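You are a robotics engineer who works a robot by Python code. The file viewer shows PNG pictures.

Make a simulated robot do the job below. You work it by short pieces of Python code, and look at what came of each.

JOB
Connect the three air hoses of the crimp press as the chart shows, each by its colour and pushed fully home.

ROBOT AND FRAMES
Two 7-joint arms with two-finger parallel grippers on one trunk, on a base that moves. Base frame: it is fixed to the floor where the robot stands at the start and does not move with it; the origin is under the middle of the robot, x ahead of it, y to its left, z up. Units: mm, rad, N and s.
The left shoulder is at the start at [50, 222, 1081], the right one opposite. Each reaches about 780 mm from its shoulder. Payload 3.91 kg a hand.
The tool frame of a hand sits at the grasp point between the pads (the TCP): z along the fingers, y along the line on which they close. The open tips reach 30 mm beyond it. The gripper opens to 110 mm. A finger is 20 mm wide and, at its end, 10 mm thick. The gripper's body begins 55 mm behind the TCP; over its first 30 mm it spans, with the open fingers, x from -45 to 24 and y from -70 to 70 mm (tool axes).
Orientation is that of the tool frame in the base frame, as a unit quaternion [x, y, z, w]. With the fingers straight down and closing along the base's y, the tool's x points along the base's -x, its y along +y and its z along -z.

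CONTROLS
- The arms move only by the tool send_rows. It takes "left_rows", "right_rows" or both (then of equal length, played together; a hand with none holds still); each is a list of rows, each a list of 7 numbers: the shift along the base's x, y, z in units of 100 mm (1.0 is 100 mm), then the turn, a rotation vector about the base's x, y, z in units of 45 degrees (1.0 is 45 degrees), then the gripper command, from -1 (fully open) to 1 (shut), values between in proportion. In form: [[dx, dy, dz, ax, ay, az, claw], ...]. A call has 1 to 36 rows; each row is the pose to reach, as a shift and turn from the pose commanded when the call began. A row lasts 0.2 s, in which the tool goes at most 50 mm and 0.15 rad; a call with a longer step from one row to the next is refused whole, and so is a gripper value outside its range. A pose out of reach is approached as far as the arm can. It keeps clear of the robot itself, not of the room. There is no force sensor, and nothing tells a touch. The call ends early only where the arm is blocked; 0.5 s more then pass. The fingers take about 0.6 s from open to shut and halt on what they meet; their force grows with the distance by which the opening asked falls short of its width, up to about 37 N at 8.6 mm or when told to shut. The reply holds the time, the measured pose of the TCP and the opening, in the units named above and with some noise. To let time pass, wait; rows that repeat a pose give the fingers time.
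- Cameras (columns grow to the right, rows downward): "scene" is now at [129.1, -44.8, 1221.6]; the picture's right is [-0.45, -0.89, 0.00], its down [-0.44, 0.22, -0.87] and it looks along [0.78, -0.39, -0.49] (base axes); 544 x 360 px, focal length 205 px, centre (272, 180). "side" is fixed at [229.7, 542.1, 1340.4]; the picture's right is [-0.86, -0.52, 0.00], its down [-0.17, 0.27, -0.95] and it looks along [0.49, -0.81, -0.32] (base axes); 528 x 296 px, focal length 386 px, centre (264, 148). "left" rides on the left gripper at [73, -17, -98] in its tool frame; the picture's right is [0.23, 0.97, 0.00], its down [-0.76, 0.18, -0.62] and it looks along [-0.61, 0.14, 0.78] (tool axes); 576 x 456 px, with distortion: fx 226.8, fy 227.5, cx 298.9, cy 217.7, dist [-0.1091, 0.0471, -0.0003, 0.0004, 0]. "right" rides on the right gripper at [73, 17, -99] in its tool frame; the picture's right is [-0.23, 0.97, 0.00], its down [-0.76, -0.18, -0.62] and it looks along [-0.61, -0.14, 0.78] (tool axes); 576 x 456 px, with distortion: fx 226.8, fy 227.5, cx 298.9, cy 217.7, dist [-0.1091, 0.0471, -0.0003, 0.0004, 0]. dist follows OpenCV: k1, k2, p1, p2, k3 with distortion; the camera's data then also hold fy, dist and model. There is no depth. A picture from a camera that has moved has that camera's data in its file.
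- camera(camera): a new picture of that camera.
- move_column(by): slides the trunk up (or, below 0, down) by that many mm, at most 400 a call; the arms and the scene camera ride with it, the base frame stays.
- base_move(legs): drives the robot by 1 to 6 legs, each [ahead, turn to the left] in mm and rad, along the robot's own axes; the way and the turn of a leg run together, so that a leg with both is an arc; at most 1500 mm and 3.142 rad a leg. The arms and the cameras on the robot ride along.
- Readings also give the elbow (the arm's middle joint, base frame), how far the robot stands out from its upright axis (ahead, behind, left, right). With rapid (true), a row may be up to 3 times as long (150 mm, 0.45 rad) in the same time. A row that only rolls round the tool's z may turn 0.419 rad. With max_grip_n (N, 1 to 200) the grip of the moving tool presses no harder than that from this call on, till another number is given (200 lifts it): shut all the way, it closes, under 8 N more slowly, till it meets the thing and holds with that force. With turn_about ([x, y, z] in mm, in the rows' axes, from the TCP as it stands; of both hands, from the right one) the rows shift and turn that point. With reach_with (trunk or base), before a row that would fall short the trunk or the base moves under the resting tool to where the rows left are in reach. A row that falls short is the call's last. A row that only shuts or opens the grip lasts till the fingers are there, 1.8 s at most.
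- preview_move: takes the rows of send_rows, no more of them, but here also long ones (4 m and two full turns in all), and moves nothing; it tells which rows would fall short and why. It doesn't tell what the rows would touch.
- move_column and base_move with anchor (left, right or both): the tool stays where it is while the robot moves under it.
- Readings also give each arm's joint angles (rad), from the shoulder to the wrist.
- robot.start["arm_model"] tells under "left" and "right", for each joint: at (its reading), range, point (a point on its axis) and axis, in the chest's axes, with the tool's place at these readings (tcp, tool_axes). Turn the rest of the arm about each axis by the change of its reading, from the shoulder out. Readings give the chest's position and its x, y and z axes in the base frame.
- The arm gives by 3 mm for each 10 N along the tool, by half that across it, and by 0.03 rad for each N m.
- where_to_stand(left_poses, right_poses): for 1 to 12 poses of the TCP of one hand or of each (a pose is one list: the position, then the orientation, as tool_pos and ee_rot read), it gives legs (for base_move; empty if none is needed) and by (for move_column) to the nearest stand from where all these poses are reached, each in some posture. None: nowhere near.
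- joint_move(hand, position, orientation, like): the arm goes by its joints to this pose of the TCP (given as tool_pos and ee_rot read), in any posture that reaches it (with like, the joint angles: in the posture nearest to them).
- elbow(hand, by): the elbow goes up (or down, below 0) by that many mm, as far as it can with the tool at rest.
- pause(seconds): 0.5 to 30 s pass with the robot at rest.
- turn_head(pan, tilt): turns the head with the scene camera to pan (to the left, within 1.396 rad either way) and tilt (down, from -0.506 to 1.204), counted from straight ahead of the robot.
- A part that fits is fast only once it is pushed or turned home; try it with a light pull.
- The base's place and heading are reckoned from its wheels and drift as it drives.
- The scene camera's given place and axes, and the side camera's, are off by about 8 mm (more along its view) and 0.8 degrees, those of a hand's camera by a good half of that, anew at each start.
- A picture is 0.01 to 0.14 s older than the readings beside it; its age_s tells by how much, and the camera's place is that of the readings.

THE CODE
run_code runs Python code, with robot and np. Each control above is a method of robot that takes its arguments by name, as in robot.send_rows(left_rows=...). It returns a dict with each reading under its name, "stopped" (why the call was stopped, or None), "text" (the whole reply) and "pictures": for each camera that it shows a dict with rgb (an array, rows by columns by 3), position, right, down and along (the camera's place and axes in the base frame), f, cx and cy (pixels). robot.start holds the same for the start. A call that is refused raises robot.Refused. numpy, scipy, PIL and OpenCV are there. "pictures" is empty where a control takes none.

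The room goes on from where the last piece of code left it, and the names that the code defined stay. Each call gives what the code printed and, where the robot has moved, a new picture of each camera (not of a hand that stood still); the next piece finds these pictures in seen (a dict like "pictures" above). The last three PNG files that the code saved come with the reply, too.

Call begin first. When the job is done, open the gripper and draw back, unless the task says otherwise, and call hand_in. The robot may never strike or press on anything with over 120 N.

Request:
begin()

```text
The code runs in /workdir/runs/start0.
clock: 0.0
left_tool_pos: [341.1, 2.1, 1291.7]
left_ee_rot: [0.0, 1.0, 0.0, 0.0]
left_width: 110.0
left_joint angles: [2.672, 0.007, -1.908, 0.92, 2.648, -2.011, 0.97]
left_elbow: [190.1, 206.5, 1343.0]
right_tool_pos: [209.0, -533.7, 1000.9]
right_ee_rot: [0.0, 1.0, -0.001, 0.0]
right_width: 110.3
right_joint angles: [1.766, 0.129, 1.307, 1.932, 1.304, 1.719, 1.035]
right_elbow: [334.9, -280.0, 1144.2]
trunk travel left (down, up): [-323.0, 160.0]
robot x, y, heading: [0.8, 1.3, 0.001]
stands out: [402.0, 293.0, 293.0, 604.0]
chest position: [-0.2, 0.1, 1079.9]
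chest axes: [[1.0, 0.0, 0.0], [0.0, 1.0, 0.0], [0.0, 0.0, 1.0]]
head pan, tilt: [-0.466, 0.515]
at 0 s; pictures: scene, right, left, side
```

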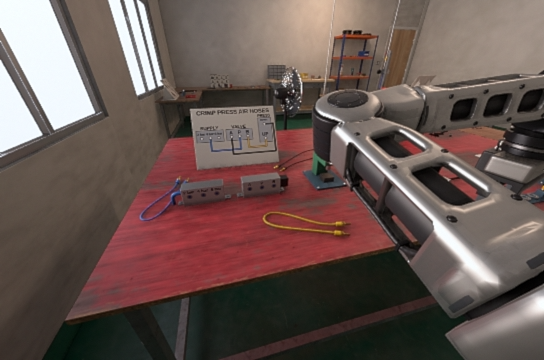

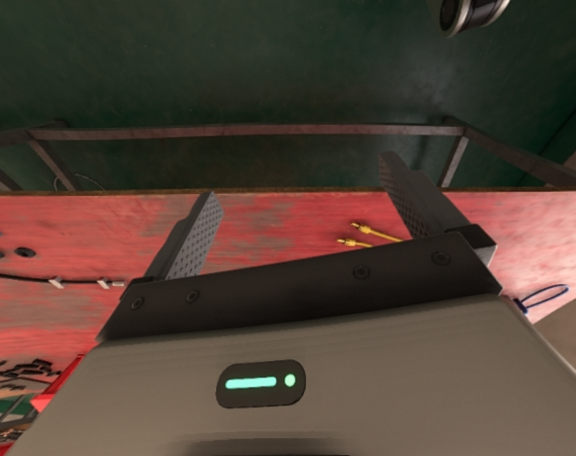

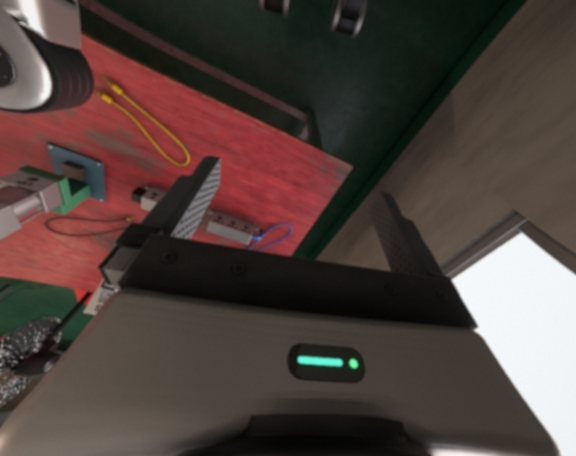

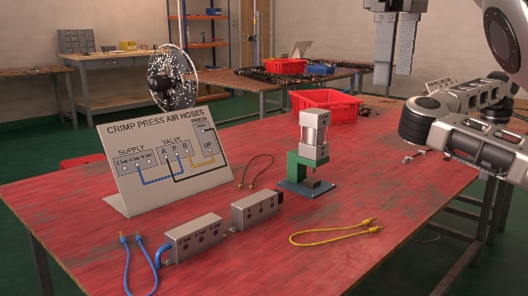

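```python
from PIL import Image
import cv2, json
print(robot.start.keys())
for k,v in robot.start['pictures'].items():
    print(k,{a:(b if a!='rgb' else b.shape) for a,b in v.items()})
print(robot.start['arm_model'])
def save(p,name,box=None,s=3):
    im=p['rgb'] if isinstance(p,dict) else p
    if box: im=im[box[1]:box[3],box[0]:box[2]]
    im=cv2.resize(im,None,fx=s,fy=s,interpolation=cv2.INTER_CUBIC)
    Image.fromarray(im).save(name)
P=robot.start['pictures']
save(P['side'],'a.png',(80,80,400,296),4)
save(P['scene'],'b.png',(120,90,380,250),5)
```

```text
dict_keys(['stopped', 'text', 'clock', 'left_tool_pos', 'left_ee_rot', 'left_width', 'left_joint angles', 'left_elbow', 'right_tool_pos', 'right_ee_rot', 'right_width', 'right_joint angles', 'right_elbow', 'trunk travel left (down, up)', 'robot x, y, heading', 'stands out', 'chest position', 'chest axes', 'head pan, tilt', 'pictures', 'arm_model'])
scene {'position': array([ 129.1,  -44.8, 1221.6]), 'right': array([-0.4491, -0.8935,  0.    ]), 'down': array([-0.4401,  0.2212, -0.8703]), 'along': array([ 0.7776, -0.3908, -0.4926]), 'f': 205.3, 'cx': 272.0, 'cy': 180.0, 'age_s': 0.046, 'rgb': (360, 544, 3)}
right {'position': array([ 133.9, -517.1, 1097.3]), 'right': array([ 2.272e-01,  9.738e-01, -2.000e-04]), 'down': array([ 0.7618, -0.1777,  0.6229]), 'along': array([ 0.6066, -0.1416, -0.7823]), 'f': 226.8, 'cx': 298.9, 'cy': 217.7, 'fy': 227.5, 'dist': array([-0.1091,  0.0471, -0.0003,  0.0004,  0.    ]), 'model': 'radial', 'age_s': 0.041, 'rgb': (456, 576, 3)}
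left {'position': array([ 268.8,  -15.2, 1390.4]), 'right': array([-2.285e-01,  9.735e-01,  4.000e-04]), 'down': array([0.7622, 0.1786, 0.6223]), 'along': array([ 0.6057,  0.1425, -0.7828]), 'f': 226.8, 'cx': 298.9, 'cy': 217.7, 'fy': 227.5, 'dist': array([-0.1091,  0.0471, -0.0003,  0.0004,  0.    ]), 'model': 'radial', 'age_s': 0.043, 'rgb': (456, 576, 3)}
side {'position': array([ 229.7,  542.1, 1340.4]), 'right': array([-0.8567, -0.5157,  0.    ]), 'down': array([-0.1653,  0.2746, -0.9473]), 'along': array([ 0.4885, -0.8116, -0.3205]), 'f': 386.3, 'cx': 264.0, 'cy': 148.0, 'age_s': 0.056, 'rgb': (296, 528, 3)}
{'left': {'at': [2.67227, 0.00681, -1.90799, 0.91996, 2.64766, -2.0101, 0.97093], 'range': [[-1.15192, 2.96706], [-0.40143, 2.56563], [-2.56563, 2.56563], [0.03491, 2.51327], [-2.86234, 2.86234], [-2.00713, 2.00713], [-3.00197, 3.00197]], 'point': [[50.0, 157.8, 0.0], [50.0, 222.2, 0.0], [90.4, 222.9, 79.6], [190.6, 205.4, 262.5], [241.3, 148.2, 317.7], [341.4, 1.9, 401.1], [341.4, 1.9, 346.1]], 'axis': [[0.0, -1.0, 0.0], [-0.8918, 0.0, 0.4524], [-0.4523, -0.0069, -0.8918], [0.8406, 0.3308, -0.4289], [-0.5111, 0.7466, -0.4259], [-0.8252, -0.5649, 0.0001], [-0.0004, 0.0006, 1.0]], 'slides': [False, False, False, False, False, False, False], 'tcp': [341.4, 1.8, 211.1], 'tool_axes': [[-1.0, -0.0004, -0.0004], [-0.0004, 1.0, -0.0006], [0.0004, -0.0006, -1.0]]}, 'right': {'at': [1.76558, 0.12863, 1.30795, 1.9319, 1.30376, 1.7195, 1.03568], 'range': [[-1.15192, 2.96706], [-0.40143, 2.56563], [-2.56563, 2.56563], [0.03491, 2.51327], [-2.86234, 2.86234], [-2.00713, 2.00713], [-3.00197, 3.00197]], 'point': [[50.0, -157.8, 0.0], [50.0, -222.2, 0.0], [136.9, -233.7, 17.1], [336.1, -279.6, 61.8], [306.6, -367.1, 80.6], [207.8, -533.7, 109.7], [207.8, -533.7, 54.7]], 'axis':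 [[0.0, -1.0, 0.0], [0.1936, 0.0, -0.9811], [0.973, -0.1283, 0.192], [0.1542, -0.2576, -0.9539], [-0.5045, -0.8506, 0.1482], [0.8601, -0.5101, 0.0002], [0.0001, -0.0001, -1.0]], 'slides': [False, False, False, False, False, False, False], 'tcp': [207.9, -533.7, -80.3], 'tool_axes': [[-1.0, 0.0001, -0.0001], [0.0001, 1.0, -0.0001], [0.0001, -0.0001, -1.0]]}}
at 0 s; pictures: a.png, b.png
```

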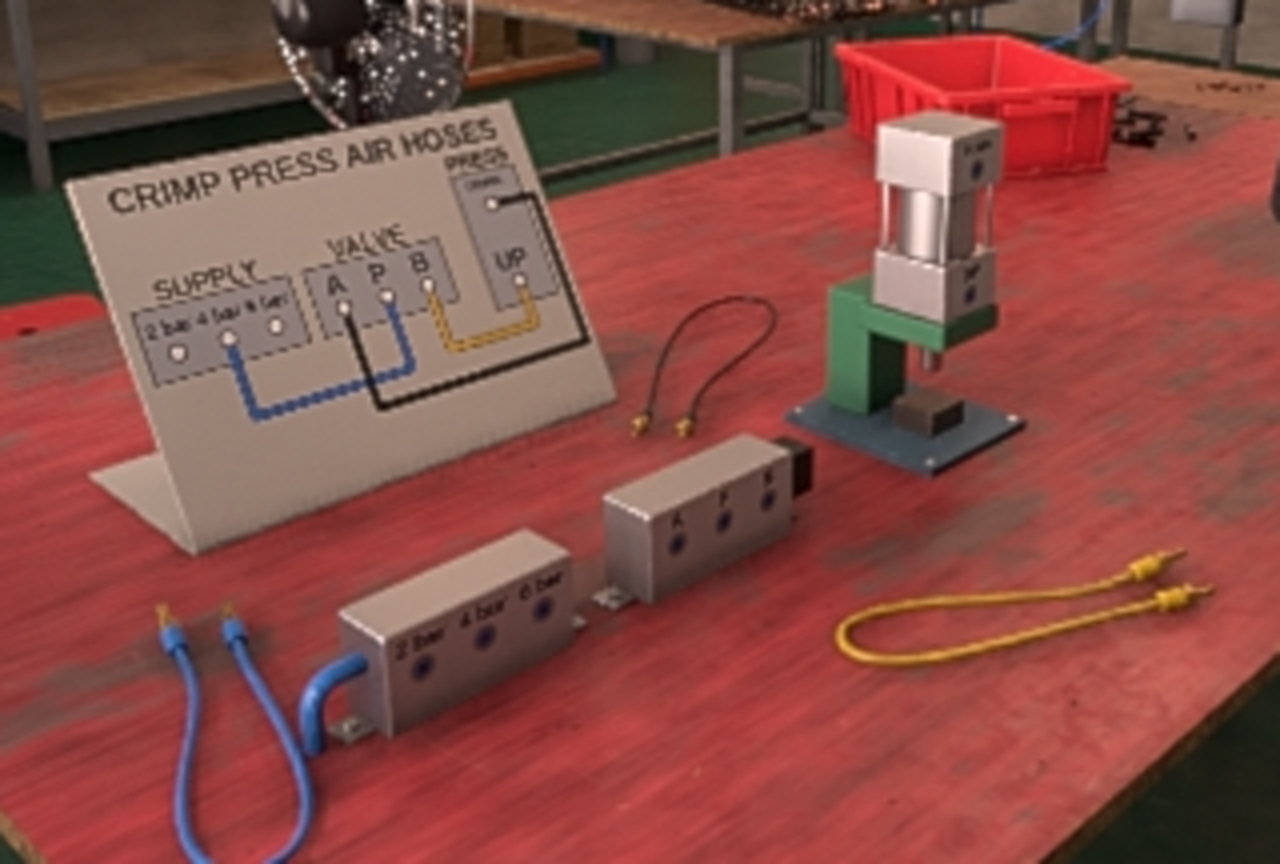

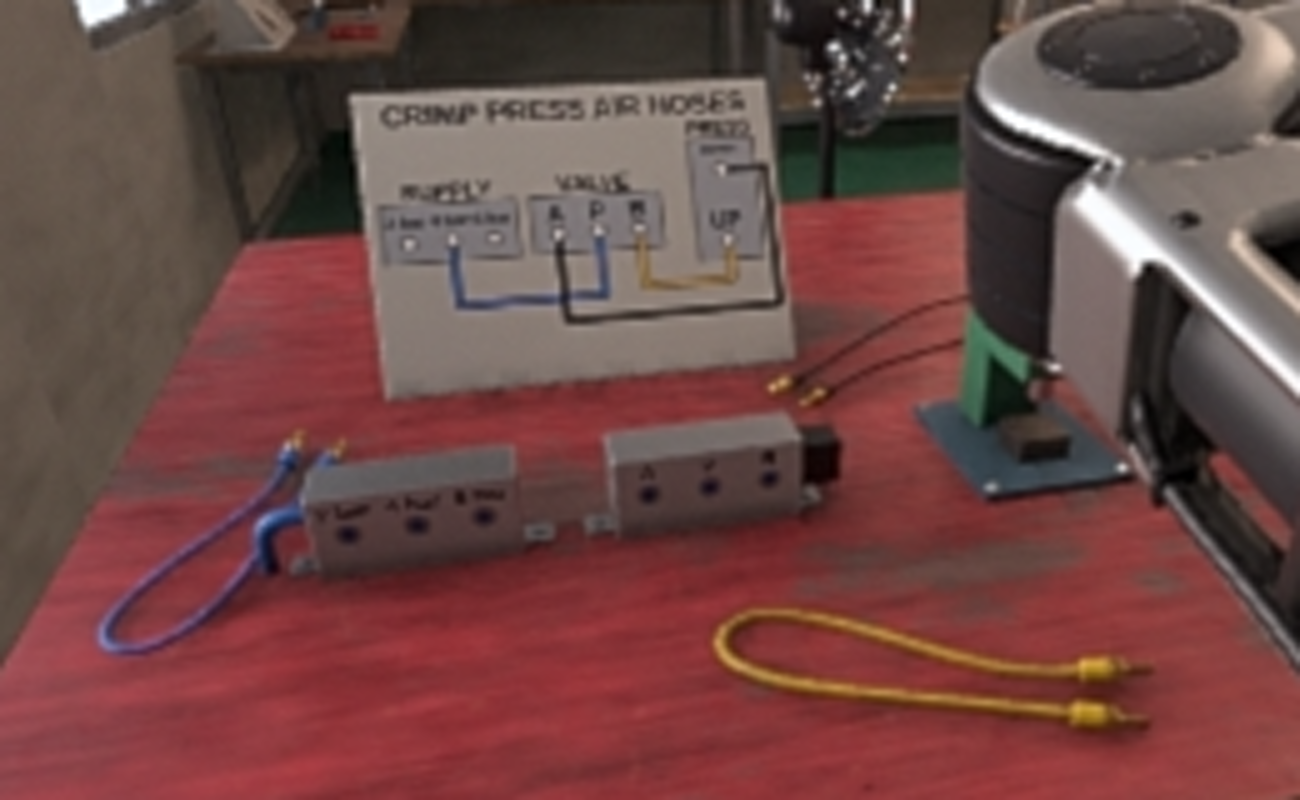

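```python
from scipy.spatial.transform import Rotation as Rot
np.set_printoptions(precision=3,suppress=True,linewidth=160)
def ray(p,uv):
    u,v=uv
    fy=p.get('fy',p['f'])
    if 'dist' in p:
        K=np.array([[p['f'],0,p['cx']],[0,fy,p['cy']],[0,0,1]])
        x,y=cv2.undistortPointsIter(np.array([[[u,v]]],float),K,np.array(p['dist']),None,None,(3,50,1e-9))[0,0]
    else: x,y=(u-p['cx'])/p['f'],(v-p['cy'])/fy
    d=x*np.array(p['right'])+y*np.array(p['down'])+np.array(p['along'])
    return np.array(p['position'],float),d/np.linalg.norm(d)
def proj(p,X):
    X=np.atleast_2d(X)-p['position']
    c=np.stack([X@p['right'],X@p['down'],X@p['along']],1)
    x,y=c[:,0]/c[:,2],c[:,1]/c[:,2]
    if 'dist' in p:
        k1,k2,p1,p2,k3=p['dist'];r2=x*x+y*y;f=1+k1*r2+k2*r2**2
        x,y=x*f+2*p1*x*y+p2*(r2+2*x*x),y*f+p1*(r2+2*y*y)+2*p2*x*y
    return np.stack([p['f']*x+p['cx'],p.get('fy',p['f'])*y+p['cy']],1).squeeze()
def tri(obs):
    A=np.zeros((3,3));b=np.zeros(3);R=[ray(p,uv) for p,uv in obs]
    for o,d in R:
        M=np.eye(3)-np.outer(d,d);A+=M;b+=M@o
    X=np.linalg.solve(A,b)
    return X,np.array([np.linalg.norm(np.cross(X-o,d)) for o,d in R])
def onz(p,uv,z):
    o,d=ray(p,uv);return o+d*(z-o[2])/d[2]
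sd=lambda u,v:(80+u/4-.375,80+v/4-.375)
sc=lambda u,v:(120+u/5-.4,90+v/5-.4)
for n,a,b in [('2',(422,667),(347,534)),('4',(484,637),(417,524)),('6',(543,608),(484,516)),('A',(678,543),(649,494)),('P',(724,521),(710,486)),('B',(768,498),(769,478)),
 ('y1',(1147,567),(1098,669)),('y2',(1174,599),(1089,714)),('b1',(173,639),(290,455)),('k1',(640,425),(780,385)),('k2',(686,427),(813,396)),('pl',(930,466),(990,488)),('pl2',(1013,418),(1120,467)),('chart',(195,553),(388,399)),('chart2',(615,400),(795,358)),('charttop',(68,183),(351,95)),('charttop2',(509,101),(765,79))]:
    print(n,*tri([(P['side'],sd(*a)),(P['scene'],sc(*b))]))
```

```text
2 [811.185 -54.368 810.421] [3.319 3.319]
4 [ 802.441 -101.612  809.492] [2.791 2.791]
6 [ 791.633 -147.934  809.535] [3.088 3.088]
A [ 765.401 -267.882  809.012] [2.465 2.465]
P [ 756.267 -314.843  807.929] [2.163 2.163]
B [ 745.839 -360.947  808.754] [2.52 2.52]
y1 [ 487.665 -468.132  774.079] [2.467 2.467]
y2 [ 458.136 -433.729  774.484] [2. 2.]
b1 [1006.582  -26.984  782.372] [2.621 2.621]
k1 [ 938.867 -471.749  781.462] [1.669 1.669]
k2 [ 901.827 -488.328  781.927] [1.529 1.529]
pl [ 694.33  -540.927  775.717] [0.404 0.404]
pl2 [ 666.416 -655.856  781.096] [1.074 1.074]
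chart [1098.271 -122.482  774.564] [2.852 2.852]
chart2 [1002.213 -522.73   773.424] [0.481 0.481]
charttop [1231.677 -154.195 1033.983] [0.966 0.966]
charttop2 [1137.442 -555.189 1032.202] [0.554 0.554]
at 0 s; pictures: none, as the robot has not moved
```

```python
S=P['scene'];D=P['side']
for uv in [(65,321),(200,290),(393,248),(168,138),(310,129)]: print('scene',uv,onz(S,uv,770))
for uv in [(345,295),(490,155),(0,190),(85,292)]: print('side',uv,onz(D,uv,770))
R_=P['right']
for uv in [(0,195),(300,193),(570,191)]: print('right',uv,onz(R_,uv,770))
print('press up/down side rays');
def ortho(p,z,x0=200,x1=1400,y0=-1100,y1=300,res=1.5):
    xs=np.arange(x1,x0,-res);ys=np.arange(y1,y0,-res)
    X,Y=np.meshgrid(xs,ys,indexing='ij')
    W=np.stack([X.ravel(),Y.ravel(),np.full(X.size,z)],1)
    uv=proj(p,W).astype(np.float32)
    uv[((W-p['position'])@p['along'])<1]=-10
    return cv2.remap(p['rgb'],uv[:,0].reshape(X.shape),uv[:,1].reshape(X.shape),cv2.INTER_CUBIC)
def grid(im,x1,y1,res,step=100):
    im=im.copy()
    for x in range(int(np.ceil((x1-im.shape[0]*res)/step))*step,int(x1)+1,step):
        r=int((x1-x)/res);cv2.line(im,(0,r),(im.shape[1],r),(255,255,255),1);cv2.putText(im,str(x),(2,r-2),0,.4,(0,255,255),1)
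    for y in range(int(np.ceil((y1-im.shape[1]*res)/step))*step,int(y1)+1,step):
        c=int((y1-y)/res);cv2.line(im,(c,0),(c,im.shape[0]),(255,255,255),1);cv2.putText(im,str(y),(c+2,12),0,.4,(0,255,255),1)
    return im
Image.fromarray(grid(ortho(D,773),1400,300,1.5)).save('a.png')
Image.fromarray(grid(ortho(S,773),1400,300,1.5)).save('b.png')
```

```text
scene (65, 321) [513.533 229.401 770.   ]
scene (200, 290) [458.435 -25.455 770.   ]
scene (393, 248) [ 341.428 -532.999  770.   ]
scene (168, 138) [1701.366  -21.007  770.   ]
scene (310, 129) [ 1442.39  -1043.297   770.   ]
side (345, 295) [ 435.723 -140.758  770.   ]
side (490, 155) [  203.184 -1330.137   770.   ]
side (0, 190) [1652.019  -36.136  770.   ]
side (85, 292) [927.308 143.885 770.   ]
right (0, 195) [  217.541 -1081.422   770.   ]
right (300, 193) [ 336.013 -562.367  770.   ]
right (570, 191) [438.245 -94.977 770.   ]
press up/down side rays
at 0 s; pictures: a.png, b.png
```

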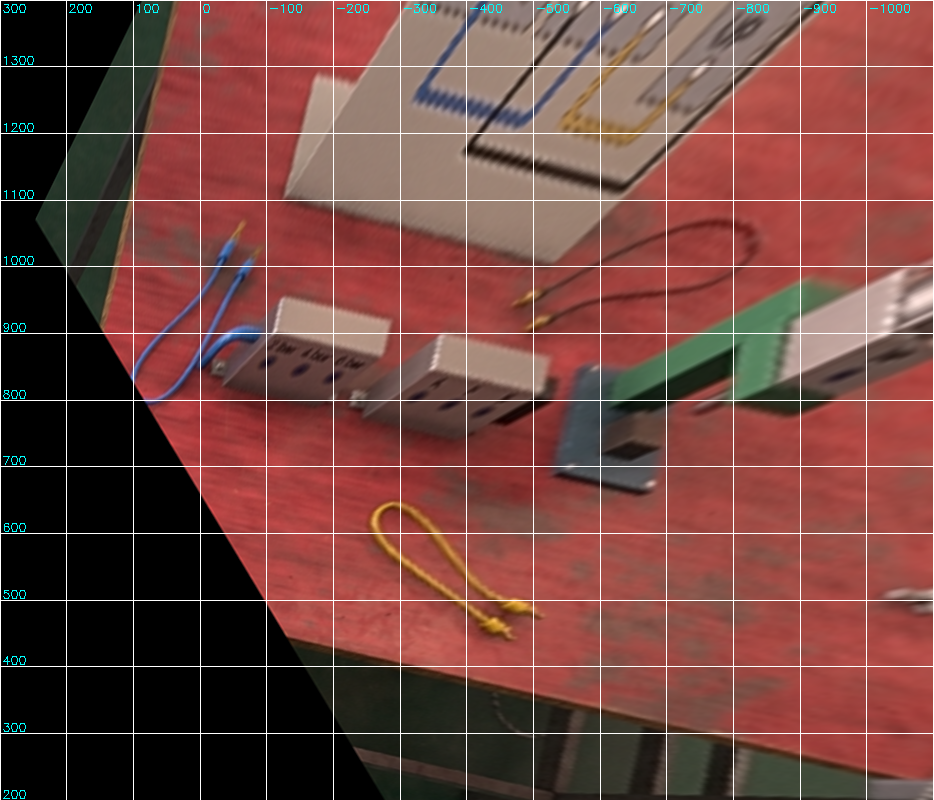

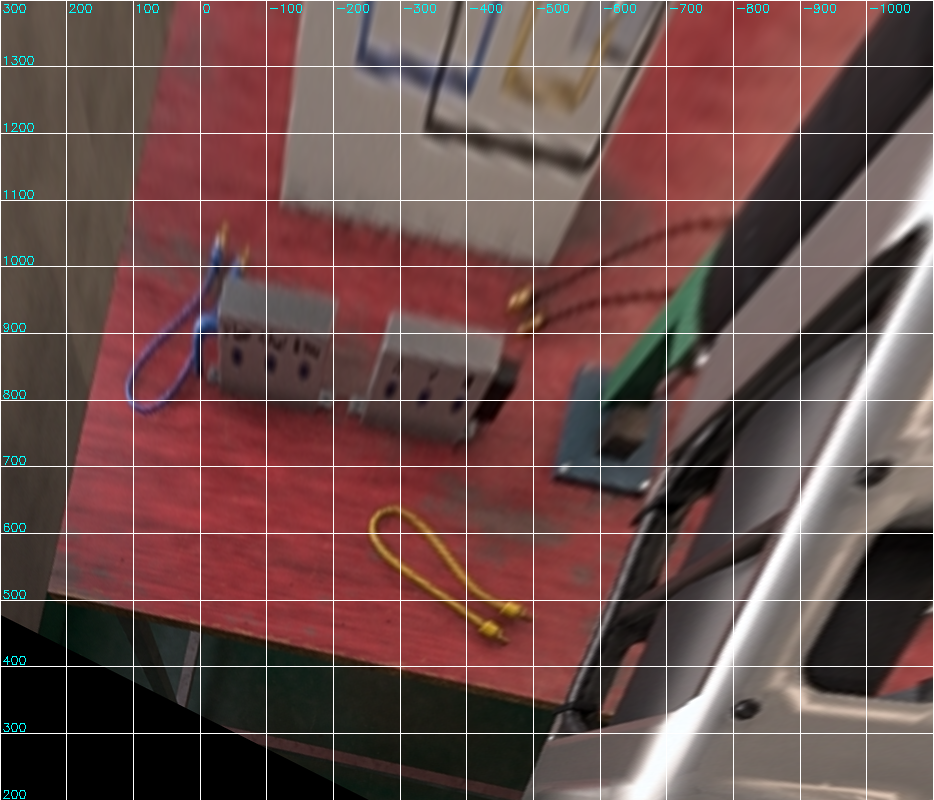

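```python
def toolR(heading,tilt):
    # fingers tilted by 'tilt' from straight down toward 'heading'; tool x points back (camera behind)
    f=np.array([np.cos(heading),np.sin(heading),0]);up=np.array([0,0,1.])
    z=np.sin(tilt)*f-np.cos(tilt)*up; x=-np.cos(tilt)*f-np.sin(tilt)*up
    return Rot.from_matrix(np.stack([x,np.cross(z,x),z],1))
H0=np.radians(-12.6)
for nm,pos,h,t in [('black',[905,-490,800],H0,0),('black',[890,-485,795],H0,45),('black',[890,-485,795],H0,65),('blue',[1000,-30,800],H0,35),('portP',[730,-310,830],H0,35)]:
    q=toolR(h,np.radians(t)).as_quat()
    for side in ('left_poses','right_poses'):
        try:
            r=robot.where_to_stand(**{side:[list(map(float,pos))+list(q)]});print(nm,t,side,r['text'])
        except Exception as e: print(e)
r=robot.turn_head(pan=0.0,tilt=1.2);save(r['pictures']['scene'],'a.png',None,2)
r=robot.turn_head(pan=1.2,tilt=0.6);save(r['pictures']['scene'],'b.png',None,2)
r=robot.turn_head(pan=-0.3,tilt=0.6);print(r['text'])
```

```text
black 0 left_poses legs: None
by: None
black 0 right_poses legs: None
by: None
black 45 left_poses legs: [[0.0, -0.785], [212.1, 0.0], [0.0, -0.785]]
by: -100.0
black 45 right_poses legs: [[0.0, -0.983], [270.4, 0.0], [0.0, 1.506]]
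by: -100.0
black 65 left_poses legs: [[0.0, -0.983], [270.4, 0.0], [0.0, -0.065]]
by: -100.0
black 65 right_poses legs: [[0.0, -0.785], [212.1, 0.0], [0.0, 1.309]]
by: -100.0
blue 35 left_poses legs: [[0.0, 0.321], [237.2, 0.0], [0.0, -1.368]]
by: -100.0
blue 35 right_poses legs: [[0.0, 0.321], [237.2, 0.0], [0.0, 0.726]]
by: 0.0
portP 35 left_poses legs: [[0.0, -0.983], [270.4, 0.0], [0.0, 0.721]]
by: 0.0
portP 35 right_poses legs: [[150.0, 0.0]]
by: 0.0
Traceback (most recent call last):
  File "code4", line 14, in <module>
    r=robot.turn_head(pan=0.0,tilt=1.2);save(r['pictures']['scene'],'a.png',None,2)
                                             ~~~~~~~~~~~~~^^^^^^^^^
KeyError: 'scene'
at 1 s; pictures: scene, side
```

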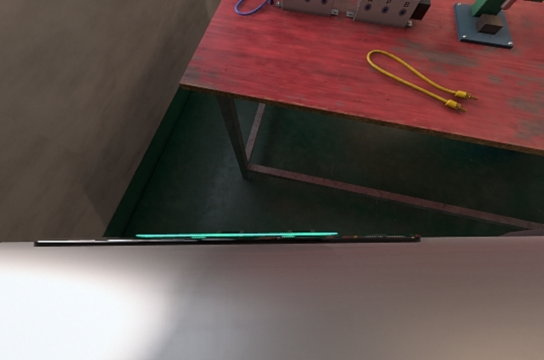

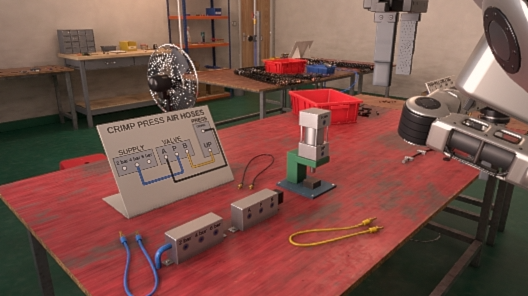

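```python
S2=seen['scene']
n0=np.array([np.cos(H0),np.sin(H0),0]);l0=np.array([-np.sin(H0),np.cos(H0),0])
X=onz(S2,(247,179),0);print('leg foot',X,X@n0,X@l0)
for z in (100,150,200):
    for uv in [(255,172),(500,226)]:
        X=onz(S2,uv,z);print(z,X,X@n0)
for uv in [(180,85),(540,151)]:
    X=onz(S2,uv,770);print('edge',X,X@n0,X@l0)
for uv in [(105,235),(180,90)]:
    X=onz(S2,uv,100);print('wall',X,X@n0,X@l0)
robot.turn_head(pan=1.2,tilt=0.7);save(robot.camera(camera='scene')['pictures']['scene'],'a.png',None,1.5)
robot.turn_head(pan=-1.39,tilt=0.8);save(robot.camera(camera='scene')['pictures']['scene'],'b.png',None,1.5)
r=robot.turn_head(pan=-0.3,tilt=0.6);print(r['text'])
```

```text
leg foot [560.481 152.657   0.   ] 513.6817864209264 271.24521404826896
100 [563.5    96.229 100.   ] 528.9376707321813
100 [  262.694 -1167.231   100.   ] 510.99117776146414
150 [541.726  91.711 150.   ] 508.6737160979451
150 [  255.045 -1112.421   150.   ] 491.56993973930133
200 [519.952  87.192 200.   ] 488.40976146370895
200 [  247.396 -1057.611   200.   ] 472.14870171713864
edge [510.455 231.843 770.   ] 447.58687853299426 337.6115338651421
edge [ 321.972 -585.329  770.   ] 441.90350745072516 -500.99634808584966
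wall [217.113 841.714 100.   ] 28.26975146158689 868.8042259167703
wall [1163.396  618.118  100.   ] 1000.5393188267125 857.0187809251005
clock: 8.9
left_tool_pos: [341.1, 2.1, 1291.7]
left_ee_rot: [0.0, 1.0, 0.0, 0.0]
left_width: 110.0
left_joint angles: [2.672, 0.007, -1.908, 0.92, 2.648, -2.011, 0.97]
left_elbow: [190.1, 206.5, 1343.0]
right_tool_pos: [209.0, -533.7, 1000.9]
right_ee_rot: [0.0, 1.0, -0.001, 0.0]
right_width: 110.3
right_joint angles: [1.766, 0.129, 1.307, 1.932, 1.304, 1.719, 1.035]
right_elbow: [334.9, -280.0, 1144.2]
trunk travel left (down, up): [-323.0, 160.0]
robot x, y, heading: [0.8, 1.3, 0.001]
stands out: [402.0, 293.0, 293.0, 604.0]
chest position: [-0.2, 0.1, 1079.9]
chest axes: [[1.0, 0.0, 0.0], [0.0, 1.0, 0.0], [0.0, 0.0, 1.0]]
head pan, tilt: [-0.3, 0.6]
at 9 s; pictures: scene, side, a.png, b.png
```

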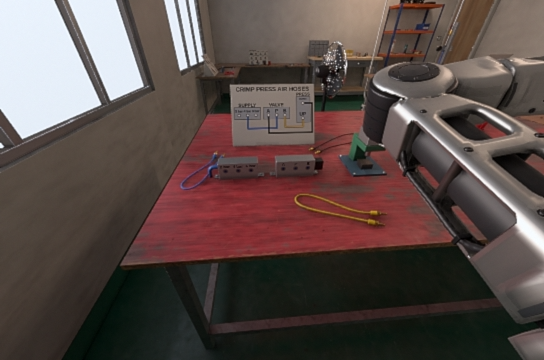

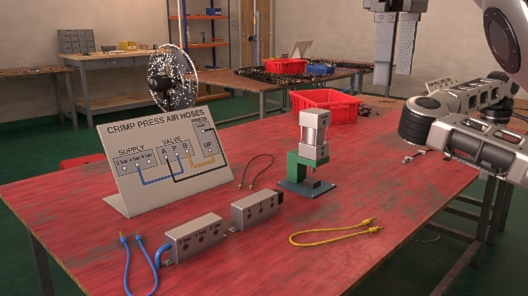

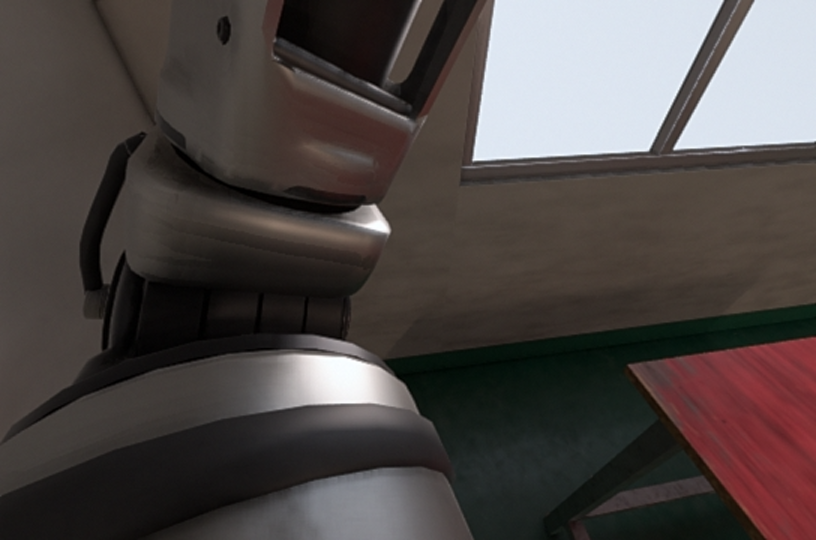

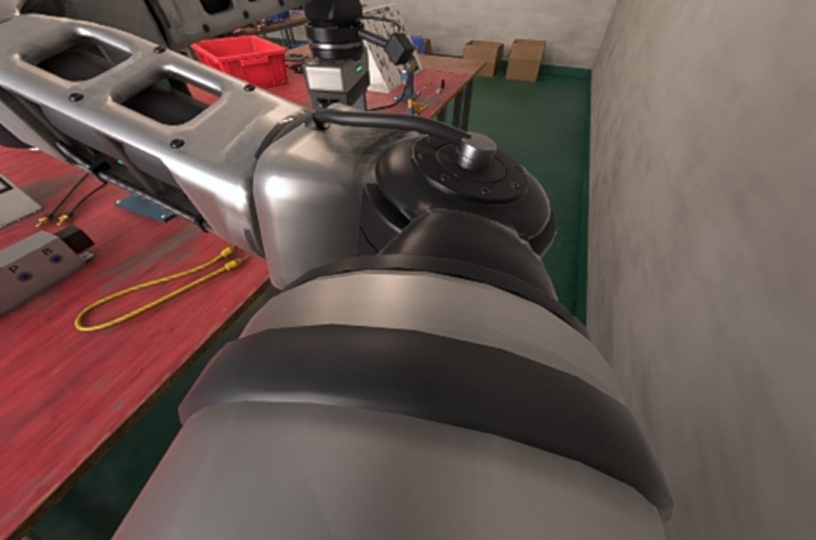

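```python
def nl(X): X=np.asarray(X,float);return np.array([X@n0,X@l0,X[2]])
def W(n,l,z): return n*n0+l*l0+np.array([0,0,z])
robot.turn_head(pan=-1.39,tilt=0.8);p=robot.camera(camera='scene')['pictures']['scene']
for uv in [(390,205),(394,52)]: print('back wall',nl(onz(p,uv,0)))
robot.turn_head(pan=0,tilt=0.6)
T=W(180,-150,0);b=np.arctan2(T[1],T[0]);d=np.hypot(T[0],T[1])
r=robot.base_move(legs=[[0,float(b)],[float(d),0],[0,float(H0-b)]]);print(r['text'])
```

```text
back wall [ -358.327 -1247.543     0.   ]
back wall [ -346.174 -5555.003     0.   ]
clock: 18.8
left_tool_pos: [477.7, -259.4, 1291.3]
left_ee_rot: [0.112, 0.994, 0.0, 0.001]
left_width: 110.0
left_joint angles: [2.67, 0.007, -1.906, 0.92, 2.646, -2.011, 0.972]
left_elbow: [373.9, -27.1, 1340.8]
right_tool_pos: [228.4, -753.2, 1001.5]
right_ee_rot: [0.112, 0.994, 0.0, 0.0]
right_width: 110.3
right_joint angles: [1.765, 0.129, 1.309, 1.934, 1.304, 1.719, 1.035]
right_elbow: [410.2, -534.5, 1142.2]
trunk travel left (down, up): [-323.0, 160.0]
robot x, y, heading: [145.2, -186.2, -0.221]
stands out: [402.0, 293.0, 293.0, 604.0]
chest position: [143.7, -186.4, 1080.5]
chest axes: [[0.975, -0.2222, 0.0], [0.2222, 0.975, -0.0001], [0.0, 0.0001, 1.0]]
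head pan, tilt: [0.0, 0.6]
at 19 s; pictures: scene, right, left, side
```

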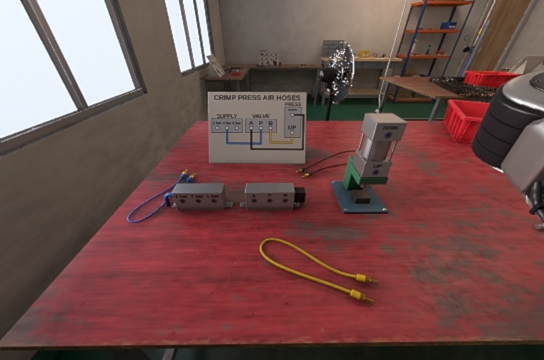

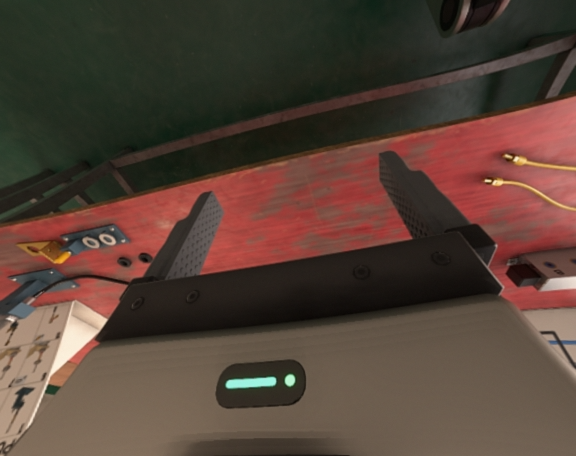

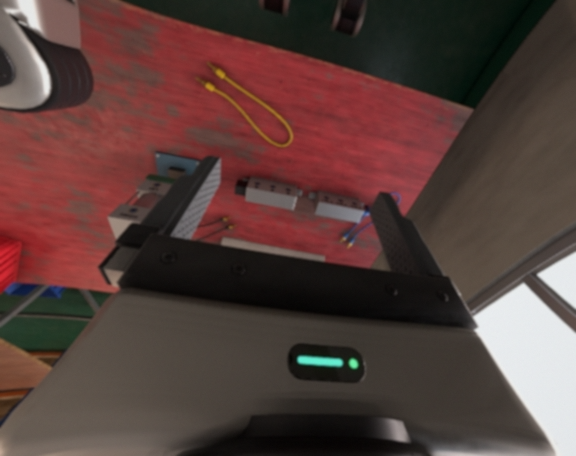

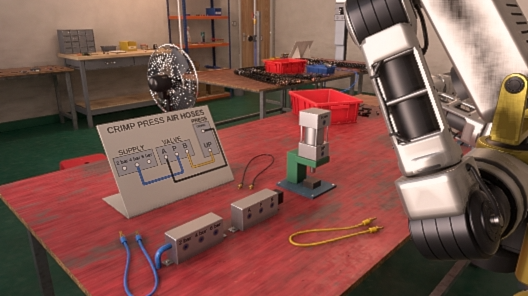

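```python
from scipy.optimize import least_squares
AM=robot.start['arm_model']
def fk(hand,q):
    m=AM[hand];R=np.eye(3);t=np.zeros(3);pts=[]
    for i in range(7):
        a=np.array(m['axis'][i]);a=a/np.linalg.norm(a);p=np.array(m['point'][i])
        pts.append(R@p+t)
        Ri=Rot.from_rotvec(a*(q[i]-m['at'][i])).as_matrix()
        t=R@(p-Ri@p)+t;R=R@Ri
    return R@np.array(m['tcp'])+t,R@np.array(m['tool_axes']).T,np.array(pts)
ST=dict(r)
def upd(r):
    for k,v in r.items():
        if k not in('pictures',): ST[k]=v
    return r
def chest(): return np.array(ST['chest position']),np.array(ST['chest axes']).T
def ik(hand,pos,R,q0=None,n=12,ch=None,seed=0):
    c,A=ch if ch else chest();p=A.T@(np.array(pos)-c);Rt=A.T@R.as_matrix()
    rg=np.array(AM[hand]['range']);lo,hi=rg[:,0]+.03,rg[:,1]-.03;mid=(lo+hi)/2
    rng=np.random.default_rng(seed);out=[]
    for k in range(n):
        s=np.clip(q0,lo+1e-3,hi-1e-3) if (q0 is not None and k==0) else rng.uniform(lo,hi)
        ref=s if (q0 is not None and k==0) else mid
        def f(q):
            t,Rq,_=fk(hand,q);return np.r_[t-p,200*Rot.from_matrix(Rq@Rt.T).as_rotvec(),1.0*(q-ref)]
        o=least_squares(f,s,bounds=(lo,hi),max_nfev=60)
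        e=np.linalg.norm(o.fun[:6])
        if e<1.5: out.append((o.x,nl(A@fk(hand,o.x)[2][3]+c),np.min(np.minimum(o.x-rg[:,0],rg[:,1]-o.x))))
    return out
def pose(h): return np.array(ST[h+'_tool_pos'],float),Rot.from_quat(ST[h+'_ee_rot'])
def TR(h,t): return toolR(H0+np.radians(h),np.radians(t))
c=robot.camera(camera='scene');print(c.keys());print(c['text'])
S3=c['pictures']['scene'];save(S3,'a.png',(220,100,420,320),5)
for h in('left','right'):
    t,Rq,_=fk(h,ST[h+'_joint angles']);cc,A=chest();print(A@t+cc,pose(h)[0])
```

```text
dict_keys(['stopped', 'text', 'taken', 'pictures'])
taken
[ 477.206 -260.502 1291.169] [ 477.7 -259.4 1291.3]
[ 227.358 -752.589  999.691] [ 228.4 -753.2 1001.5]
at 19 s; pictures: a.png
```

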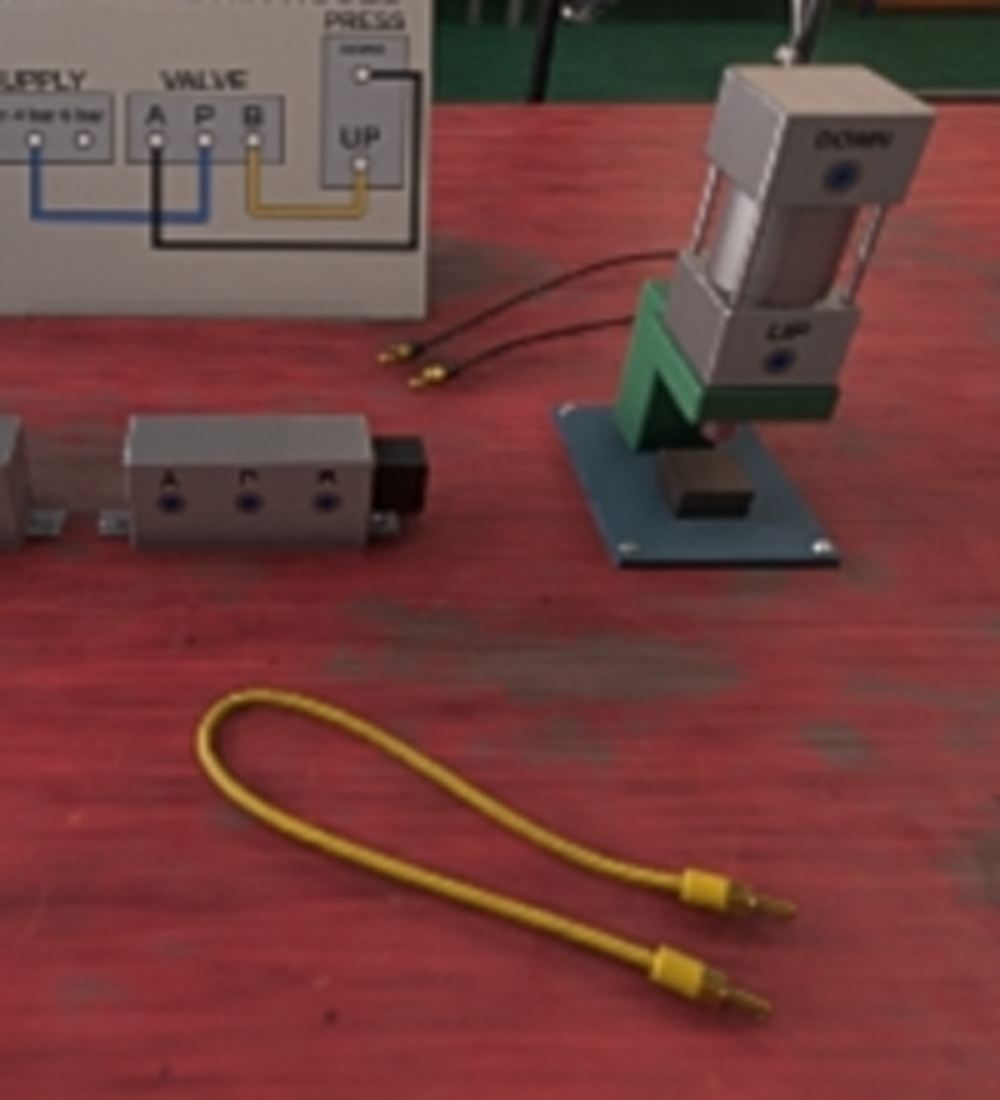

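```python
s3=lambda u,v:(220+u/5-.4,100+v/5-.4)
for nm,a,b in [('DOWN',(977,168),(841,176)),('UP',(969,294),(778,360)),('A',(678,543),(171,502)),('P',(724,521),(249,502)),('B',(768,498),(326,502))]:
    X,e=tri([(P['side'],sd(*a)),(S3,s3(*b))]);print(nm,nl(X),e)
for nm,a in [('y1 back',(682,886)),('y1 sl',(728,895)),('y1 tip',(796,911)),('y2 back',(655,962)),('y2 sl',(700,980)),('y2 tip',(770,1008)),('k1',(412,350)),('k1 tip',(378,360)),('k2',(445,372)),('k2tip',(410,384))]:
    print(nm,nl(onz(S3,s3(*a),778)))
def tcp_for(g,R,ext=22): return g-ext*R.as_matrix()[:,2]
for nm,g,R in [('y1',W(575,-350,778),TR(-102,35)),('y2',W(540,-320,778),TR(-113,35)),('B',W(790,-190,809),TR(0,35)),('UP',W(800,-435,940),TR(0,35))]:
    for h in('right','left'):
        o=ik(h,tcp_for(g,R),R,n=8)
        print(nm,h)
        for q,e,m in o[:8]: print('   ',q,e,round(m,2))
```

```text
DOWN [ 812.78  -447.703 1014.138] [1.326 1.326]
UP [ 813.252 -446.922  904.047] [1.734 1.734]
A [806.985 -97.047 807.257] [2.884 2.884]
P [ 808.244 -145.05   805.928] [2.824 2.824]
B [ 807.901 -192.523  806.706] [3.35 3.35]
y1 back [ 572.016 -338.652  778.   ]
y1 sl [ 567.765 -357.509  778.   ]
y1 tip [ 560.393 -384.346  778.   ]
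y2 back [ 538.876 -315.992  778.   ]
y2 sl [ 531.498 -332.174  778.   ]
y2 tip [ 520.425 -356.462  778.   ]
k1 [1027.141 -275.805  778.   ]
k1 tip [1012.048 -246.78   778.   ]
k2 [ 994.12 -297.52  778.  ]
k2tip [ 977.2   -267.993  778.   ]
y1 right
    [ 1.509  0.436 -1.921  1.698 -1.724  1.815 -0.071] [ 506.184 -482.94  1056.421] 0.19
    [ 1.509  0.436 -1.921  1.698 -1.724  1.815 -0.071] [ 506.184 -482.94  1056.421] 0.19
y1 left
    [ 1.837 -0.312 -2.44   1.279 -0.013  0.432  1.825] [ 504.814  -33.38  1139.217] 0.09
    [ 1.465 -0.064 -1.883  1.279 -1.226  0.711  2.517] [ 525.132   32.297 1043.104] 0.34
y2 right
y2 left
    [ 1.852 -0.222 -2.4    1.42  -0.084  0.471  1.684] [ 511.686   -8.314 1145.873] 0.17
    [ 1.937 -0.325 -2.536  1.419 -2.81  -0.489 -1.752] [ 497.237  -35.426 1164.719] 0.03
    [ 1.937 -0.325 -2.536  1.419 -2.81  -0.489 -1.752] [ 497.237  -35.426 1164.719] 0.03
B right
    [ 1.239  0.254 -1.4    1.333  0.695 -1.282  1.127] [ 507.817 -429.893  988.167] 0.66
    [ 1.605  0.214 -1.962  1.333 -2.089  0.997 -1.755] [ 524.596 -419.44  1082.723] 0.6
    [ 1.605  0.214 -1.962  1.333 -2.089  0.997 -1.755] [ 524.596 -419.44  1082.722] 0.6
B left
    [ 0.981 -0.102 -0.926  1.115  0.235 -1.427  0.877] [483.004  24.14  926.754] 0.3
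    [ 1.591 -0.027 -1.977  1.115 -2.011  1.017 -1.744] [ 528.802   43.906 1078.541] 0.37
    [ 1.601 -0.031 -1.994  1.115 -1.997  1.007 -1.739] [ 528.702   42.783 1081.104] 0.37
UP right
    [ 2.197 -0.371  2.451  1.511 -1.664 -0.702 -1.093] [ 467.86  -277.933 1233.318] 0.03
    [ 2.197 -0.371  2.451  1.511 -1.664 -0.702 -1.093] [ 467.86  -277.933 1233.318] 0.03
    [ 1.524  0.867 -1.394  1.51  -1.98   1.219 -2.467] [ 436.672 -587.917 1074.3  ] 0.54
    [ 1.524  0.867 -1.394  1.51  -1.98   1.219 -2.467] [ 436.672 -587.917 1074.298] 0.54
    [ 1.524  0.867 -1.394  1.51  -1.98   1.219 -2.467] [ 436.671 -587.917 1074.303] 0.54
UP left
at 19 s; pictures: none, as the robot has not moved
```

```python
GR={'left':-1.0,'right':-1.0}
def gcmd(w): return float(np.clip(1-2*w/110,-1,1))
def rows_rel(dp,rv,grip,step=30,astep=0.11,g0=None,hold=0):
    N=max(1,int(np.ceil(max(np.linalg.norm(dp)/step,np.linalg.norm(rv)/astep))))
    rows=[[*(np.array(dp)*k/N/100),*(np.array(rv)*k/N/(np.pi/4)),grip] for k in range(1,N+1)]
    rows+= [rows[-1]]*hold
    return [[float(x) for x in r_] for r_ in rows]
def show(h):
    p,R=pose(h);M=R.as_matrix()
    hd=np.degrees(np.arctan2(M[1,1],M[0,1])-np.pi/2-H0);hd=(hd+180)%360-180
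    f=np.cross(M[:,1],[0,0,1]);f/=np.linalg.norm(f)
    print(h,'nl',nl(p).round(1),'head %.1f tilt %.1f roll %.1f'%(hd,np.degrees(np.arctan2(M[:,2]@f,-M[2,2])),np.degrees(np.arcsin(M[2,1]))),'w',ST[h+'_width'],'q',np.array(ST[h+'_joint angles']).round(2),'elb',nl(ST[h+'_elbow']).round(0),'stopped',ST['stopped'],'t',ST['clock'])
LAST={}
def rel(h,dp=(0,0,0),rv=(0,0,0),w=None,step=30,astep=0.11,hold=0,quiet=False,**kw):
    if w is not None: GR[h]=gcmd(w)
    rows=rows_rel(dp,rv,GR[h],step,astep,hold=hold)
    assert len(rows)<=36,len(rows)
    r=upd(robot.send_rows(**{h+'_rows':rows},**kw));LAST['r']=r
    if not quiet or r['stopped']: show(h)
    if r['stopped']: print(r['text'])
    return r
def goto(h,pos,R=None,check=True,**kw):
    p,R0=pose(h)
    rv=np.zeros(3) if R is None else (R*R0.inv()).as_rotvec()
    return rel(h,np.array(pos)-p,rv,**kw)
def prev(h,pos,R=None):
    p,R0=pose(h)
    rv=np.zeros(3) if R is None else (R*R0.inv()).as_rotvec()
    print(robot.preview_move(**{h+'_rows':rows_rel(np.array(pos)-p,rv,GR[h])})['text'])
def jm(h,pos,R,like=None):
    kw={} if like is None else {'like':[float(x) for x in like]}
    r=upd(robot.joint_move(hand=h,position=[float(x) for x in pos],orientation=[float(x) for x in R.as_quat()],**kw));show(h);return r
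def cam(c): return robot.camera(camera=c)['pictures'][c]
Rl=TR(0,20);pl=W(560,200,1020)
for q,e,m in ik('left',pl,Rl,q0=ST['left_joint angles'],n=10): print(q,e,m)
Rr=TR(-60,25);pr=W(560,-400,1000)
for q,e,m in ik('right',pr,Rr,q0=ST['right_joint angles'],n=10): print(q,e,m)
prev('left',pl,Rl);prev('right',pr,Rr)
```

```text
[ 2.536  1.449 -2.147  2.142  1.649 -1.565  0.676] [ 272.116  364.595 1117.705] 0.37136170822965875
[ 2.691 -0.371  2.315  2.143 -2.074 -0.922 -1.318] [ 366.809  -23.264 1329.022] 0.030000000000000637
[ 2.691 -0.371  2.315  2.143 -2.074 -0.922 -1.318] [ 366.809  -23.264 1329.022] 0.030000000000000027
[ 0.097  2.111  0.044  2.143 -1.225  1.107 -2.566] [ 237.911  326.052 1235.679] 0.3705955836204251
[ 0.097  2.111  0.044  2.143 -1.225  1.106 -2.566] [ 237.907  326.035 1235.706] 0.370595596692155
[ 0.097  2.111  0.044  2.143 -1.225  1.106 -2.566] [ 237.907  326.036 1235.705] 0.37059559625957483
[-0.468  2.536  0.626  2.178  1.855 -1.293  2.159] [ 357.163 -533.339 1297.478] 0.030000000000007798
[ 1.832  0.917 -1.519  2.178 -1.633  1.977 -0.908] [ 418.934 -597.891 1132.184] 0.03000000000013725
[ 1.832  0.917 -1.519  2.178 -1.633  1.977 -0.908] [ 418.934 -597.891 1132.184] 0.03000000000000025
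[-0.468  2.536  0.625  2.178 -1.287  1.292 -0.983] [ 357.173 -533.345 1297.467] 0.030000000008329142
every row is in reach
right hand would fall short: row 8, 9, 10, 11, 12 (row 8: the arm would meet the robot's body; short by 18.0 mm and 0.07 rad; another posture of the arm reaches the last pose; with reach_with the robot looks for a place from which the rows are in reach)
at 19 s; pictures: scene, side
```

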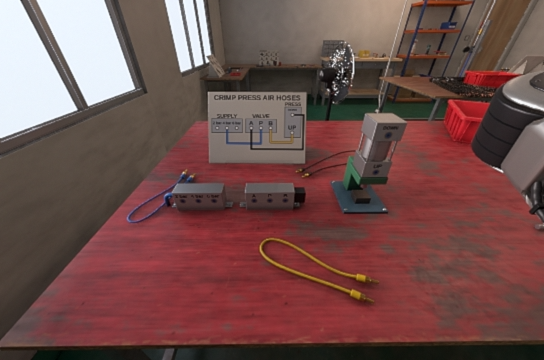

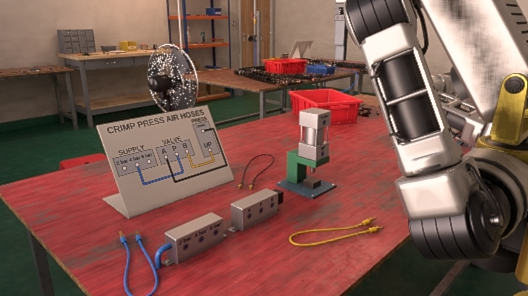

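```python
goto('left',W(600,180,1030),TR(0,20),step=40)
upd(robot.move_column(by=80));show('right')
Rr=TR(0,30);pr=W(600,-470,1050)
for q,e,m in ik('right',pr,Rr,q0=[1.524,0.867,-1.394,1.51,-1.98,1.219,-2.467],n=6): print(q,e,m)
```

```text
left nl [ 599.6  178.5 1028.6] head -0.2 tilt 19.7 roll 0.0 w 110.0 q [ 2.47  1.26 -2.14  2.02  1.7  -1.46  0.7 ] elb [ 309.  350. 1159.] stopped None t 21.5
right nl [ 387.2 -684.  1079.5] head -0.3 tilt 0.0 roll 0.0 w 110.3 q [1.77 0.13 1.31 1.93 1.3  1.72 1.03] elb [ 513. -428. 1222.] stopped None t 23.1
[ 1.564  1.409 -1.347  2.219 -1.819  1.382 -2.321] [ 296.804 -663.034 1162.065] 0.29476324162695455
[ 2.611 -0.371  2.492  2.219 -1.592 -0.735 -1.609] [ 387.322 -276.209 1393.123] 0.030000000000000027
[ 2.611 -0.371  2.492  2.219 -1.592 -0.735 -1.609] [ 387.322 -276.209 1393.123] 0.030000000000000027
at 23 s; pictures: scene, right, left, side
```

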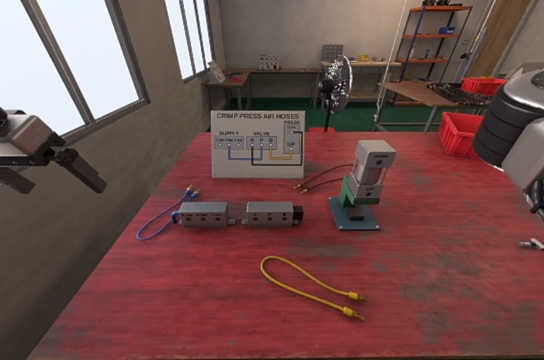

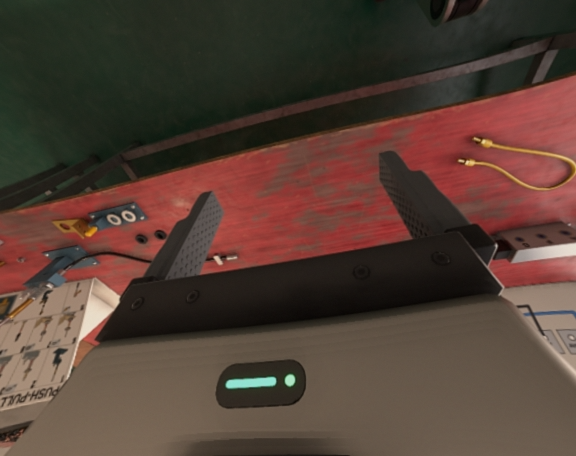

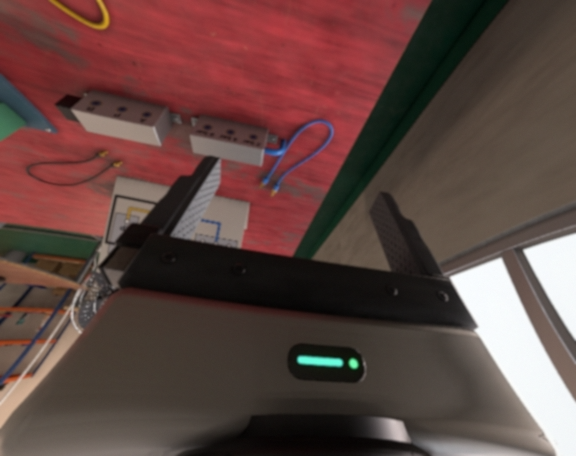

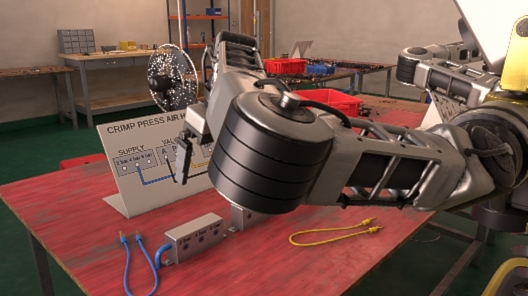

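```python
try:
    jm('right',W(590,-520,1090),TR(0,30),like=[1.564,1.409,-1.347,2.219,-1.819,1.382,-2.321])
except robot.Refused as e: print(e)
```

```text
it found no way there; nothing moved
at 23 s; pictures: scene, side
```

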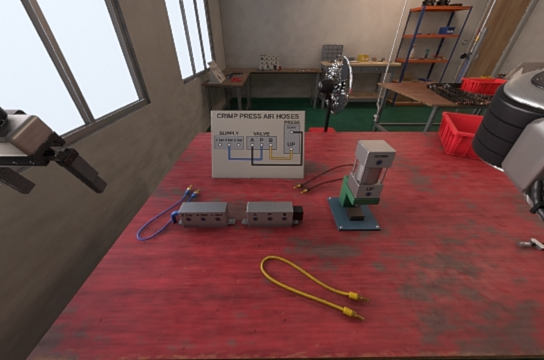

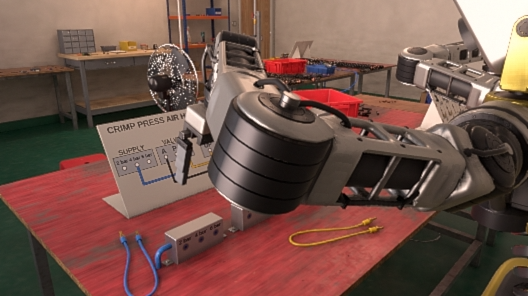

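```python
def fkw(h,q):
    t,Rq,pts=fk(h,q);cc,A=chest();return A@t+cc,Rot.from_matrix(A@Rq),(A@pts.T).T+cc
qa=np.array(ST['right_joint angles']);qb=np.array([1.564,1.409,-1.347,2.219,-1.819,1.382,-2.321])
qb2=np.array([1.564,1.409,-1.347,2.219,-1.819+np.pi,-1.382,-2.321+np.pi])
for qq in (qb,qb2):
  for s in np.linspace(0,1,9):
    q=qa+(qq-qa)*s;t,R,pts=fkw('right',q);print(round(s,2),'tcp',nl(t).round(0),'wrist',nl(pts[5]).round(0),'elb',nl(pts[3]).round(0))
print(nl(ST['chest position']))
```

```text
0.0 tcp [ 387. -684. 1078.] wrist [ 387. -684. 1268.] elb [ 516. -430. 1221.]
0.12 tcp [ 252. -665. 1167.] wrist [ 327. -664. 1342.] elb [ 505. -474. 1218.]
0.25 tcp [ 172. -576. 1262.] wrist [ 295. -614. 1402.] elb [ 488. -513. 1213.]
0.38 tcp [ 176. -452. 1333.] wrist [ 298. -551. 1441.] elb [ 467. -548. 1206.]
0.5 tcp [ 258. -344. 1357.] wrist [ 333. -491. 1451.] elb [ 441. -579. 1199.]
0.62 tcp [ 382. -290. 1327.] wrist [ 388. -449. 1430.] elb [ 412. -607. 1190.]
0.75 tcp [ 502. -304. 1251.] wrist [ 446. -433. 1379.] elb [ 378. -631. 1180.]
0.88 tcp [ 580. -374. 1152.] wrist [ 490. -442. 1304.] elb [ 340. -650. 1171.]
1.0 tcp [ 600. -470. 1050.] wrist [ 505. -470. 1214.] elb [ 297. -663. 1162.]
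0.0 tcp [ 387. -684. 1078.] wrist [ 387. -684. 1268.] elb [ 516. -430. 1221.]
0.12 tcp [ 257. -759. 1193.] wrist [ 327. -664. 1342.] elb [ 505. -474. 1218.]
0.25 tcp [ 151. -730. 1359.] wrist [ 295. -614. 1402.] elb [ 488. -513. 1213.]
0.38 tcp [ 132. -604. 1517.] wrist [ 298. -551. 1441.] elb [ 467. -548. 1206.]
0.5 tcp [ 228. -443. 1602.] wrist [ 333. -491. 1451.] elb [ 441. -579. 1199.]
0.62 tcp [ 402. -324. 1572.] wrist [ 388. -449. 1430.] elb [ 412. -607. 1190.]
0.75 tcp [ 569. -298. 1432.] wrist [ 446. -433. 1379.] elb [ 378. -631. 1180.]
0.88 tcp [ 647. -362. 1233.] wrist [ 490. -442. 1304.] elb [ 340. -650. 1171.]
1.0 tcp [ 600. -470. 1050.] wrist [ 505. -470. 1214.] elb [ 297. -663. 1162.]
[ 181.453 -149.825 1158.2  ]
at 23 s; pictures: none, as the robot has not moved
```

```python
wps=[qa,np.array([1.85,0.5,0.9,1.4,0.8,1.5,0.5]),np.array([1.8,0.8,0,1.2,-0.2,1.4,-0.5]),np.array([1.75,1.05,-0.9,1.6,-1.2,1.4,-1.5]),qb]
for a,b in zip(wps[:-1],wps[1:]):
  for s in (0.5,1):
    q=a+(b-a)*s;t,R,pts=fkw('right',q);print(round(s,2),'tcp',nl(t).round(0),'wrist',nl(pts[5]).round(0),'elb',nl(pts[3]).round(0))
```

```text
0.5 tcp [ 314. -752. 1163.] wrist [ 382. -725. 1338.] elb [ 498. -482. 1233.]
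1 tcp [ 242. -792. 1268.] wrist [ 378. -755. 1395.] elb [ 470. -530. 1240.]
0.5 tcp [ 206. -675. 1464.] wrist [ 392. -712. 1472.] elb [ 450. -560. 1234.]
1 tcp [ 347. -534. 1573.] wrist [ 451. -675. 1499.] elb [ 427. -586. 1225.]
0.5 tcp [ 518. -399. 1492.] wrist [ 493. -587. 1489.] elb [ 408. -605. 1214.]
1 tcp [ 654. -396. 1310.] wrist [ 553. -521. 1412.] elb [ 387. -623. 1199.]
0.5 tcp [ 651. -436. 1167.] wrist [ 545. -491. 1315.] elb [ 345. -647. 1177.]
1 tcp [ 600. -470. 1050.] wrist [ 505. -470. 1214.] elb [ 297. -663. 1162.]
at 23 s; pictures: none, as the robot has not moved
```

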